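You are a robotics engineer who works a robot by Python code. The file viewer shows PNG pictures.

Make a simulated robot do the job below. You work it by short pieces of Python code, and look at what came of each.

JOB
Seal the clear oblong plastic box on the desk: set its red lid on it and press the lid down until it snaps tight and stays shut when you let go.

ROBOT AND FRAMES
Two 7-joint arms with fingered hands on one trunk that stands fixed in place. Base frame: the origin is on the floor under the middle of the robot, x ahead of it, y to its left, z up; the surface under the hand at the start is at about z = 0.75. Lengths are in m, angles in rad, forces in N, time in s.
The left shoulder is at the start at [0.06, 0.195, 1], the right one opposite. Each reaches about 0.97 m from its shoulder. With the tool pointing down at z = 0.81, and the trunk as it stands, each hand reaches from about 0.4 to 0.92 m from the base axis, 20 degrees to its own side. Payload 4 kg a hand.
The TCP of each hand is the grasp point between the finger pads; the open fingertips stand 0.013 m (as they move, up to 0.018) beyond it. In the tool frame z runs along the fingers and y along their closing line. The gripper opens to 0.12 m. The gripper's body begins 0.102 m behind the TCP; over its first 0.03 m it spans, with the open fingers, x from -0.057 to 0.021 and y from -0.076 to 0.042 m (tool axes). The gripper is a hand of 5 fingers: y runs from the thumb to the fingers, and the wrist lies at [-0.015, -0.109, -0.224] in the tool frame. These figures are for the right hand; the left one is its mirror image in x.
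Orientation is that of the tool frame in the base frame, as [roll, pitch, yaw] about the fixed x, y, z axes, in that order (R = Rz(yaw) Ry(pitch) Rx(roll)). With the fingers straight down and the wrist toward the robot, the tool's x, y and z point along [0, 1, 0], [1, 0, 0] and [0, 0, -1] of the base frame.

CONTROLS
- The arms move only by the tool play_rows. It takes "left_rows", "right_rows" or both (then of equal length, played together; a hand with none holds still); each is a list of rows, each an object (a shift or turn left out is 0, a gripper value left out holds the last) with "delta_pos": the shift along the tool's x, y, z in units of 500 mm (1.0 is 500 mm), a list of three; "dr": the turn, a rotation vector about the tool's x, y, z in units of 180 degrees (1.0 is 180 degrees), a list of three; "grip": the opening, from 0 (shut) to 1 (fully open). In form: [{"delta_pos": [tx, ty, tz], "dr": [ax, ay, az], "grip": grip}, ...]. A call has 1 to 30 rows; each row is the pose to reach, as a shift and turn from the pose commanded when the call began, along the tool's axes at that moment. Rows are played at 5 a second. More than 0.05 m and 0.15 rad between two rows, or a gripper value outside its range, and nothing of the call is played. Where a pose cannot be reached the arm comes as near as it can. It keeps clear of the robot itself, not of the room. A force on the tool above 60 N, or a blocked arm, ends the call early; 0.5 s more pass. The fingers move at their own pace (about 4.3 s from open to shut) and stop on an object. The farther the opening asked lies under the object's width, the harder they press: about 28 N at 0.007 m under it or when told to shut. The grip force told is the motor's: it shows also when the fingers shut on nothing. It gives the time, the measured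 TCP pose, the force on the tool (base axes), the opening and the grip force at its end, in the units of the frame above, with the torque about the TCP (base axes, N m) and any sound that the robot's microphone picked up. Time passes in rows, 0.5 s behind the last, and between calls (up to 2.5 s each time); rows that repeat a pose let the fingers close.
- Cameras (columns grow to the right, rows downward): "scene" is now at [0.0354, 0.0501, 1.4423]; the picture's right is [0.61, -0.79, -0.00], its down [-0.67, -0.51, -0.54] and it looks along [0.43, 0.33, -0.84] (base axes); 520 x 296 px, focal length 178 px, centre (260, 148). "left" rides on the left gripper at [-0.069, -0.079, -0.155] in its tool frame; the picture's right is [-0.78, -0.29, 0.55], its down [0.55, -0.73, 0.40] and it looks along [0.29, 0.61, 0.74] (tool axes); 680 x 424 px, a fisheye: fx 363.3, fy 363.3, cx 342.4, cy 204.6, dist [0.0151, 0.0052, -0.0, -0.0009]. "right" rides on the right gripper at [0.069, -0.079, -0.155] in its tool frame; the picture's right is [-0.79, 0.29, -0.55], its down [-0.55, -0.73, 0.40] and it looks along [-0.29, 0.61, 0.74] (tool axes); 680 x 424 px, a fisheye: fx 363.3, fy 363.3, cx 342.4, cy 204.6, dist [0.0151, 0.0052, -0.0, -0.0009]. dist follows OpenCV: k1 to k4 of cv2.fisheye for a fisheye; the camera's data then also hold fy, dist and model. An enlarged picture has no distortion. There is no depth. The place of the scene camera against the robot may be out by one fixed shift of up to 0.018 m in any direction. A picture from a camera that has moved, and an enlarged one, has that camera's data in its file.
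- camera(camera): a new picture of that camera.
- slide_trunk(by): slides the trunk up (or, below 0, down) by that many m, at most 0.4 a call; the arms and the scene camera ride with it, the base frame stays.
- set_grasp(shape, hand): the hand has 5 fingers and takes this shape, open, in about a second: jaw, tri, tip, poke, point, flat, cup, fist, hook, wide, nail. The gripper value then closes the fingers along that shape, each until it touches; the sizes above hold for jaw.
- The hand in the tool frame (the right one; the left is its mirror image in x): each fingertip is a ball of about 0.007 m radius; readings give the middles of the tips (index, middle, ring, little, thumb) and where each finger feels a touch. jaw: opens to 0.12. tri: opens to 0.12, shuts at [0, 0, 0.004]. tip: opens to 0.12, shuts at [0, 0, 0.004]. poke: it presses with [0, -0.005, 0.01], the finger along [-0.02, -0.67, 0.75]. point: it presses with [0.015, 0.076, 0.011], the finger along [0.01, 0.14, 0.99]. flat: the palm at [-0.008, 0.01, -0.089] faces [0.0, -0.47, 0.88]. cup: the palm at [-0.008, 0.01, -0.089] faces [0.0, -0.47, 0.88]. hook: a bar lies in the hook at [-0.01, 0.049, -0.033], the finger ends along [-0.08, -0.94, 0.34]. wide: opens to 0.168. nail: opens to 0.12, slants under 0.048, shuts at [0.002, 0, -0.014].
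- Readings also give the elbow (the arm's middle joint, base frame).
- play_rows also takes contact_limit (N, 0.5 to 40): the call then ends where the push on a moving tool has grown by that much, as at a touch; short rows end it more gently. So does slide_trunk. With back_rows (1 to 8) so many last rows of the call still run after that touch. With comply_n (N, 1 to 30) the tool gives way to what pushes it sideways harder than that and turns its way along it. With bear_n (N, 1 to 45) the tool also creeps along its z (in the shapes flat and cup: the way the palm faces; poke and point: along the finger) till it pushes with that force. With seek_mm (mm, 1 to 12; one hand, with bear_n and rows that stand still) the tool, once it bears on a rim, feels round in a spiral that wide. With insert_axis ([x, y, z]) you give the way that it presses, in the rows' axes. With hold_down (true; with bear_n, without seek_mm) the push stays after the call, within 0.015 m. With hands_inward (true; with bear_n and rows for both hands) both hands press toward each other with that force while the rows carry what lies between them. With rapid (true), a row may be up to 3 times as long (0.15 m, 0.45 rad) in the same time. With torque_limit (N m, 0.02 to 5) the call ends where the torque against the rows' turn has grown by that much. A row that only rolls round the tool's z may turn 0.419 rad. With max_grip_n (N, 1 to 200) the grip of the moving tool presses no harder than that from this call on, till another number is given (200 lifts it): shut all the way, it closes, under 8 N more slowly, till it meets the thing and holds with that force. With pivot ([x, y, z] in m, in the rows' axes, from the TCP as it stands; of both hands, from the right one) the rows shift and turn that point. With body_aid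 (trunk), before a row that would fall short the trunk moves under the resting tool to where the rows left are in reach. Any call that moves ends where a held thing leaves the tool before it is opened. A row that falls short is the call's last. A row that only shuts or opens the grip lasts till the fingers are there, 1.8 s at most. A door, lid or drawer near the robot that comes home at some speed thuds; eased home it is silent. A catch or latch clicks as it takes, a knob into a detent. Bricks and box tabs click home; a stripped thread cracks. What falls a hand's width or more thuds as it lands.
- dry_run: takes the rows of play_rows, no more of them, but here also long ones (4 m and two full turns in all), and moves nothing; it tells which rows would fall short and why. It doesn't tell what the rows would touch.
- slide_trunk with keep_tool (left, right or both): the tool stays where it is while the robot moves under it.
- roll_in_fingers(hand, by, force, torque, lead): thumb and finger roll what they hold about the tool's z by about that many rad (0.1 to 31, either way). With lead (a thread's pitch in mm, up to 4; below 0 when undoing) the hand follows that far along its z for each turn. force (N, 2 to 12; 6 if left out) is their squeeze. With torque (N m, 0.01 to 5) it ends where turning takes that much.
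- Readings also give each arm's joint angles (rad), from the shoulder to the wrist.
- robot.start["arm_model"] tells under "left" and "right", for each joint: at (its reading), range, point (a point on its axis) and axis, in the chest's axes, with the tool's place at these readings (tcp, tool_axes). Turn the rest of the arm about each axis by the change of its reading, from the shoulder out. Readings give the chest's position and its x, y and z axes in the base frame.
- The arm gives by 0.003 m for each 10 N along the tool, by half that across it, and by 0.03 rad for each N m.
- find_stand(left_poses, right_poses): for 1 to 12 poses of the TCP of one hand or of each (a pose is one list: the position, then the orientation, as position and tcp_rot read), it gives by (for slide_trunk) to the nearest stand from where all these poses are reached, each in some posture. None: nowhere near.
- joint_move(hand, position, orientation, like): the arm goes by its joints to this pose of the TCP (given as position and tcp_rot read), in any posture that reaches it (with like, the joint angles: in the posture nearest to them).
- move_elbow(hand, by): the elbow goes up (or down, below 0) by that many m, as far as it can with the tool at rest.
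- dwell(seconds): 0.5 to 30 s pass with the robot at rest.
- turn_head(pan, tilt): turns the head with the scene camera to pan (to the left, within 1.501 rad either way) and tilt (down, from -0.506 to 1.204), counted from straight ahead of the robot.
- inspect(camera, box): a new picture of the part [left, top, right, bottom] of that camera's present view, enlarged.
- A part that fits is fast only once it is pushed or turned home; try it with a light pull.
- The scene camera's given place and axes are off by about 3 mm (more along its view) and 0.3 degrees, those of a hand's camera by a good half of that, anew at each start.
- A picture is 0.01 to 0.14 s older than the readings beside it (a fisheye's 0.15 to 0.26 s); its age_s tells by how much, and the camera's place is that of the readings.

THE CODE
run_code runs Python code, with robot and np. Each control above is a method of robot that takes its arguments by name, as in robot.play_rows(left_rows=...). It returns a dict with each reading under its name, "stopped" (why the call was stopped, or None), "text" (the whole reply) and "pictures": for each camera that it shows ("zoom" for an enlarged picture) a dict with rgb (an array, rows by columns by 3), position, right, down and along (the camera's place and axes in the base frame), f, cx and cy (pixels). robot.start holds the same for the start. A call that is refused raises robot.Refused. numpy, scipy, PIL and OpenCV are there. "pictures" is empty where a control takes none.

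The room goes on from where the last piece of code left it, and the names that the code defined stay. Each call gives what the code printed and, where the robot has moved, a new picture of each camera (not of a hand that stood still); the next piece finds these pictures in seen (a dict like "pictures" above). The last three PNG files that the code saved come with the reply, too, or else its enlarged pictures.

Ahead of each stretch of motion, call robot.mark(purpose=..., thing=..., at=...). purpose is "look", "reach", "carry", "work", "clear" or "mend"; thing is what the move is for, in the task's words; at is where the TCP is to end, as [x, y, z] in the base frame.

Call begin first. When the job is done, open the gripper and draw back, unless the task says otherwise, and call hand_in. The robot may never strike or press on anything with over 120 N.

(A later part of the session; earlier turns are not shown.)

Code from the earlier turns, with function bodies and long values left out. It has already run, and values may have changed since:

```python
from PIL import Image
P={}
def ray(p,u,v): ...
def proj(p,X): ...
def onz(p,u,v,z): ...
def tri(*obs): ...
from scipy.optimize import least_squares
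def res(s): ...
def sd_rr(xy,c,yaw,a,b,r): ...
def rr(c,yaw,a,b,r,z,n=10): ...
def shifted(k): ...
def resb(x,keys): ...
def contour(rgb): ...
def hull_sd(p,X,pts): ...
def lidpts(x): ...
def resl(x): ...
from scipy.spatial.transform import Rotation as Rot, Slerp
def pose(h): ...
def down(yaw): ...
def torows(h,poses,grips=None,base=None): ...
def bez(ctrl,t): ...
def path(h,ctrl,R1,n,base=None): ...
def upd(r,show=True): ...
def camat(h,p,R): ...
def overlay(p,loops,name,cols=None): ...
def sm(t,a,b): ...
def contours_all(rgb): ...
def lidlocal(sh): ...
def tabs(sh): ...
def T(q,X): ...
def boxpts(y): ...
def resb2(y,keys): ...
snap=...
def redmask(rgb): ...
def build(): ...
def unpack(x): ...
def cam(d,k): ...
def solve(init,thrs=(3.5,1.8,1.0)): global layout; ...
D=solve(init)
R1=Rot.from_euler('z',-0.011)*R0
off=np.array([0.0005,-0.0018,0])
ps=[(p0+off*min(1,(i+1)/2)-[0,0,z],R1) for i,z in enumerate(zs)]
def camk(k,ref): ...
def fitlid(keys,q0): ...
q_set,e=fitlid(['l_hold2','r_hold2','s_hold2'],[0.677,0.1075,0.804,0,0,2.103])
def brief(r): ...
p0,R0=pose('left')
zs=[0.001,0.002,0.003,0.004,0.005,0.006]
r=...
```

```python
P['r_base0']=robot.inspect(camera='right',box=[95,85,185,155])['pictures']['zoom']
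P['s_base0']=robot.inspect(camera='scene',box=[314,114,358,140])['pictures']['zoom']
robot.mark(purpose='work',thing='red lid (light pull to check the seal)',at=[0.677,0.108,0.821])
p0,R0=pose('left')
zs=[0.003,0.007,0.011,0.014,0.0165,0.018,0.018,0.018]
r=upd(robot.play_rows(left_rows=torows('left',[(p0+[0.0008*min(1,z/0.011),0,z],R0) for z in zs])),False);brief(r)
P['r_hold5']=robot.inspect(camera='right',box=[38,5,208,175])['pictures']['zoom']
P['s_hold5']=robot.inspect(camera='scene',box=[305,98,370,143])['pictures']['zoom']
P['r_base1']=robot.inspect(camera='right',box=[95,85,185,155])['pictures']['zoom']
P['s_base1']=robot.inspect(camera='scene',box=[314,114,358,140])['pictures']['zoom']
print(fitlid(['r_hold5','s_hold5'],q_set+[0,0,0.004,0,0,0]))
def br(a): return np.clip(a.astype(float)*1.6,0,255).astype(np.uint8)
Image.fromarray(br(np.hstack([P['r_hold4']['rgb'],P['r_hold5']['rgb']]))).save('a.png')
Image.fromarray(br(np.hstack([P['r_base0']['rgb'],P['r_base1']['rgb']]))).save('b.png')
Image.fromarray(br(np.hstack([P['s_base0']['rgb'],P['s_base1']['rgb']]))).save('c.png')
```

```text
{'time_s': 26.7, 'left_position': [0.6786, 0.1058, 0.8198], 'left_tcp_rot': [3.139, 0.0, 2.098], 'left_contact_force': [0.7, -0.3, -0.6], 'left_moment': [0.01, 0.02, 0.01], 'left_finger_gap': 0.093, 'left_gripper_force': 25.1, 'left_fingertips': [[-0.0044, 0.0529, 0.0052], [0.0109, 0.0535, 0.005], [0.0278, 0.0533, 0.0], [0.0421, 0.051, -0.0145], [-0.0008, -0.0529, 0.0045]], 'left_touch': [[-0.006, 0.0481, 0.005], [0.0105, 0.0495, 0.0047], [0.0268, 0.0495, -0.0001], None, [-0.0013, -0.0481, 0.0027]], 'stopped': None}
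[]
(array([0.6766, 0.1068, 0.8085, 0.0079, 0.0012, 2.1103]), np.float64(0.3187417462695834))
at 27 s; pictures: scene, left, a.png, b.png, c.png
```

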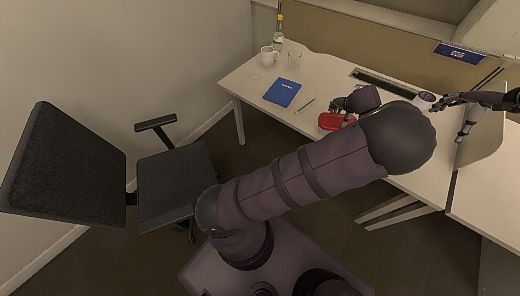

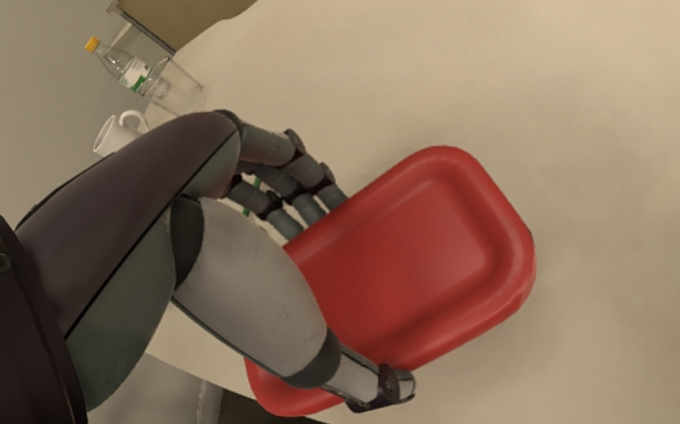

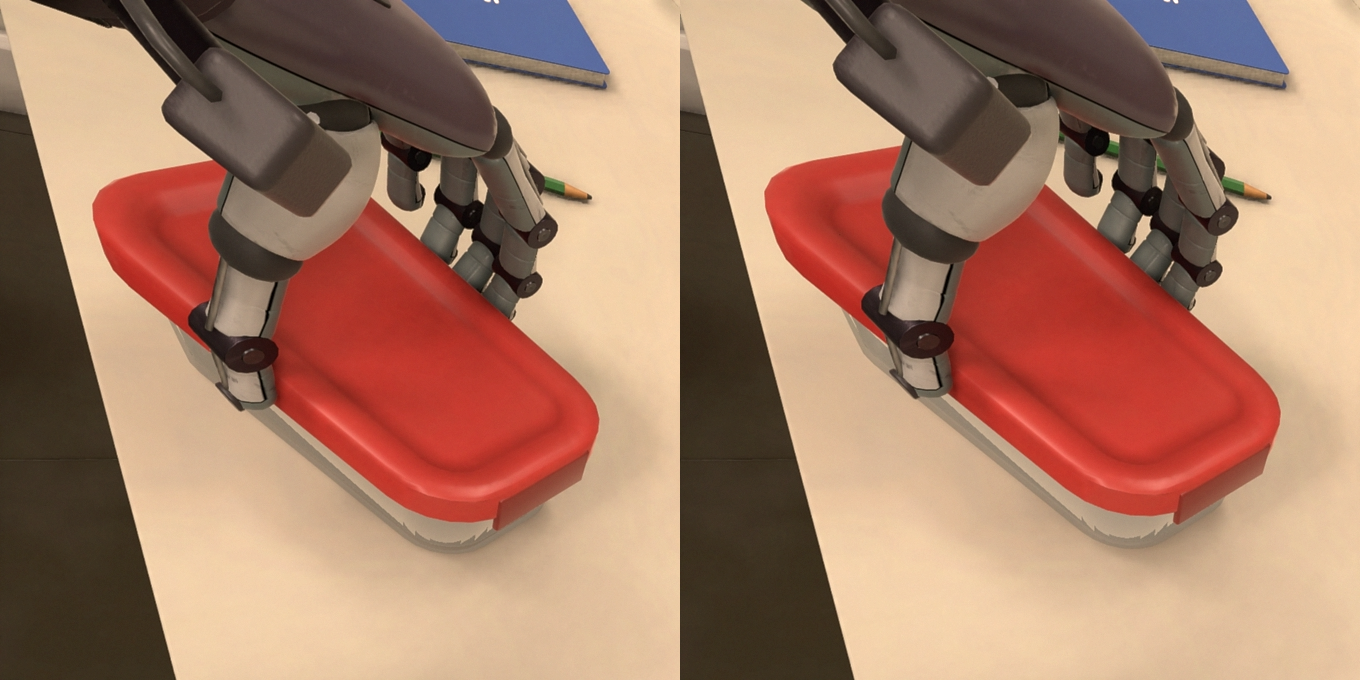

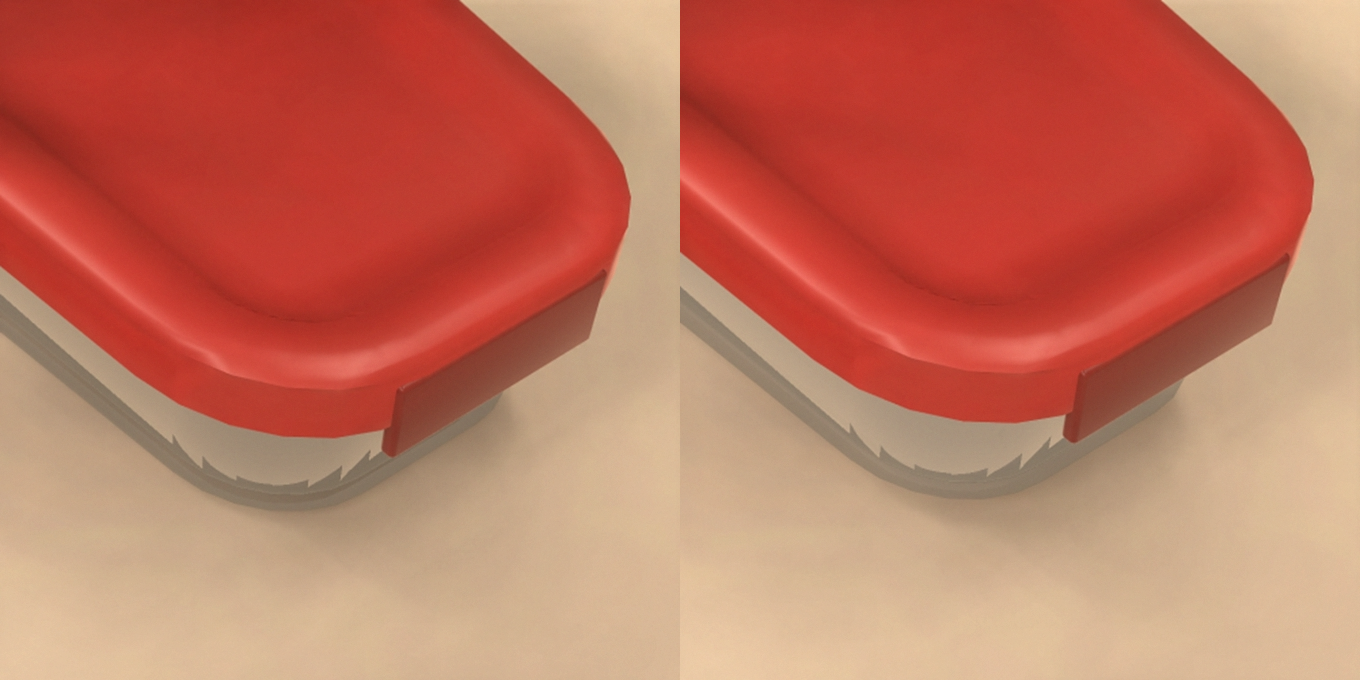

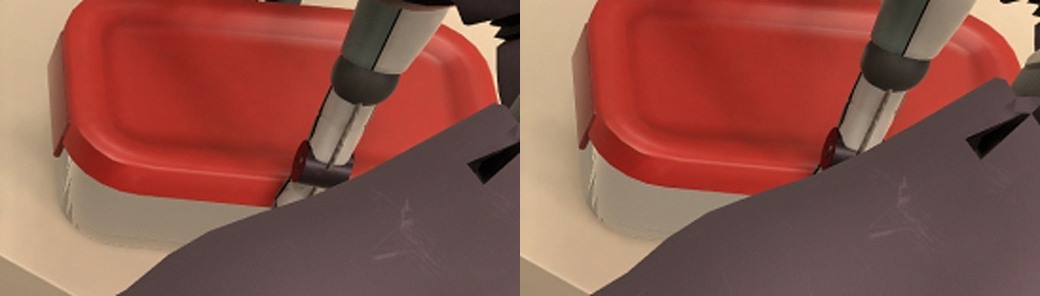

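```python
robot.mark(purpose='carry',thing='sealed clear box',at=[0.678,0.106,0.814])
p0,R0=pose('left')
r=upd(robot.play_rows(left_rows=torows('left',[(p0-[0,0,z],R0) for z in (0.002,0.004,0.0055,0.0068)]),contact_limit=5),False);brief(r)
if r['left_position'][2]<0.8165:
    robot.mark(purpose='clear',thing='red lid',at=[0.62,0.25,0.95])
    p0,R0=pose('left')
    r=upd(robot.play_rows(left_rows=torows('left',[(p0,R0)],1.0)),False);brief(r)
    if r['left_finger_gap']>0.11:
        p0,R0=pose('left');n=14;ts=np.arange(1,n+1)/n;ts=ts*ts*(3-2*ts)
        sl=Slerp([0,1],Rot.concatenate([R0,down(0.15)]))
        ps=[(bez([p0,p0+[0,0,0.06],p0+[0,0,0.12],(0.62,0.25,0.95)],t),sl(sm(t,0.25,1))) for t in ts]
        r=upd(robot.play_rows(left_rows=torows('left',ps)),False);brief(r)
        P['r_end']=robot.inspect(camera='right',box=[38,5,208,175])['pictures']['zoom']
        P['s_end']=robot.inspect(camera='scene',box=[305,98,370,143])['pictures']['zoom']
        P['s_nb']=robot.inspect(camera='scene',box=[250,65,320,115])['pictures']['zoom']
        print(fitlid(['r_end','s_end'],q_set))
```

```text
{'time_s': 27.8, 'left_position': [0.679, 0.1064, 0.8145], 'left_tcp_rot': [3.137, 0.0, 2.098], 'left_contact_force': [-0.1, 0.3, 1.6], 'left_moment': [0.05, -0.1, 0.03], 'left_finger_gap': 0.093, 'left_gripper_force': 24.9, 'left_fingertips': [[-0.0044, 0.0529, 0.0052], [0.0109, 0.0535, 0.005], [0.0278, 0.0533, 0.0], [0.0421, 0.051, -0.0145], [-0.0008, -0.0529, 0.0045]], 'left_touch': [[-0.0059, 0.0487, 0.0047], [0.011, 0.0489, 0.0047], [0.0269, 0.0488, 0.0005], None, [-0.0009, -0.0469, 0.0024]], 'stopped': None}
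[]
{'time_s': 29.0, 'left_position': [0.6785, 0.1062, 0.8137], 'left_tcp_rot': [3.139, 0.0, 2.098], 'left_contact_force': [-0.1, 0.1, -0.4], 'left_moment': [-0.01, -0.02, 0.06], 'left_finger_gap': 0.1197, 'left_gripper_force': 0.0, 'left_fingertips': [[-0.0056, 0.0668, 0.0052], [0.0106, 0.0669, 0.0051], [0.0283, 0.068, 0.0002], [0.0435, 0.0639, -0.0152], [-0.001, -0.0669, 0.0007]], 'left_touch': None, 'stopped': None}
[]
{'time_s': 33.1, 'left_position': [0.6202, 0.2512, 0.9488], 'left_tcp_rot': [-3.14, 0.001, 1.72], 'left_contact_force': [-0.2, 0.1, -0.3], 'left_moment': [0.0, 0.0, -0.02], 'left_finger_gap': 0.1197, 'left_gripper_force': 0.1, 'left_fingertips': [[-0.0056, 0.0668, 0.0052], [0.0106, 0.0669, 0.0051], [0.0265, 0.0678, 0.0009], [0.0435, 0.0639, -0.0152], [-0.001, -0.0669, 0.0007]], 'left_touch': None, 'stopped': None}
[]
(array([ 0.6789,  0.1078,  0.8009, -0.0047, -0.0027,  2.1157]), np.float64(0.1952399119071341))
at 33 s; pictures: scene, left, 067_zoom.png, 068_zoom.png, 069_zoom.png
```

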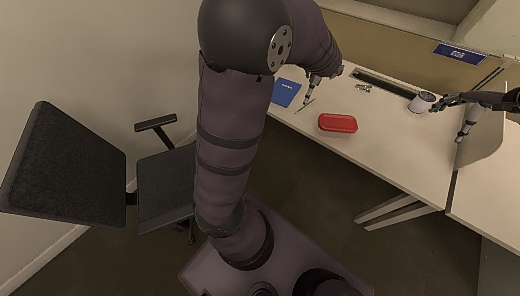

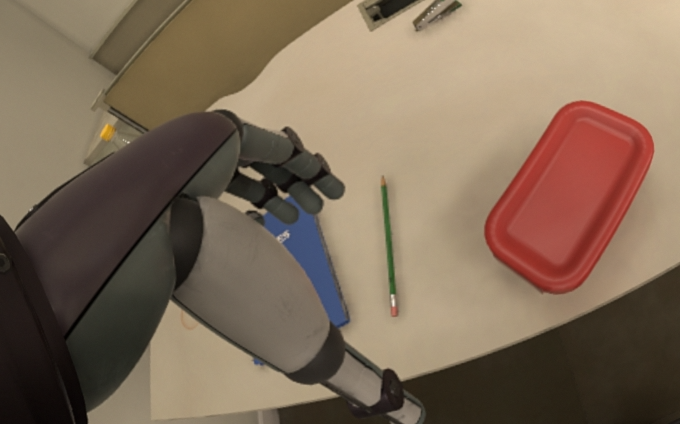

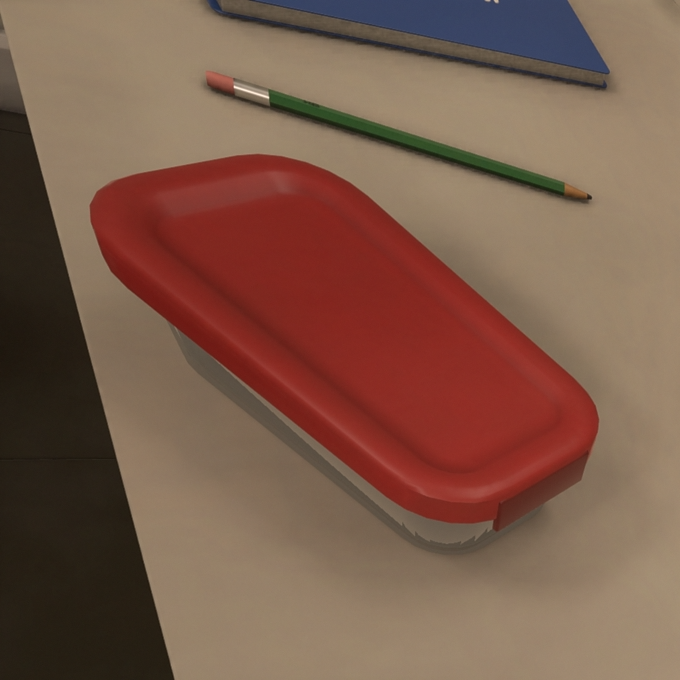

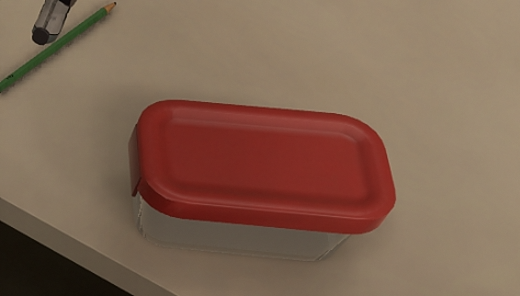

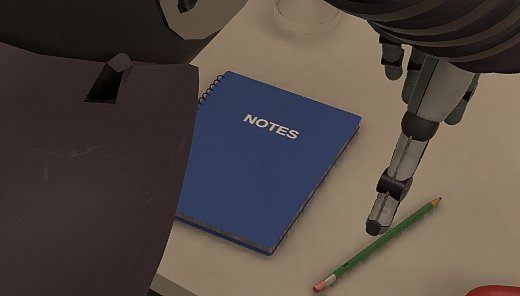

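Request:
hand_in()

```text
Handed in.
```

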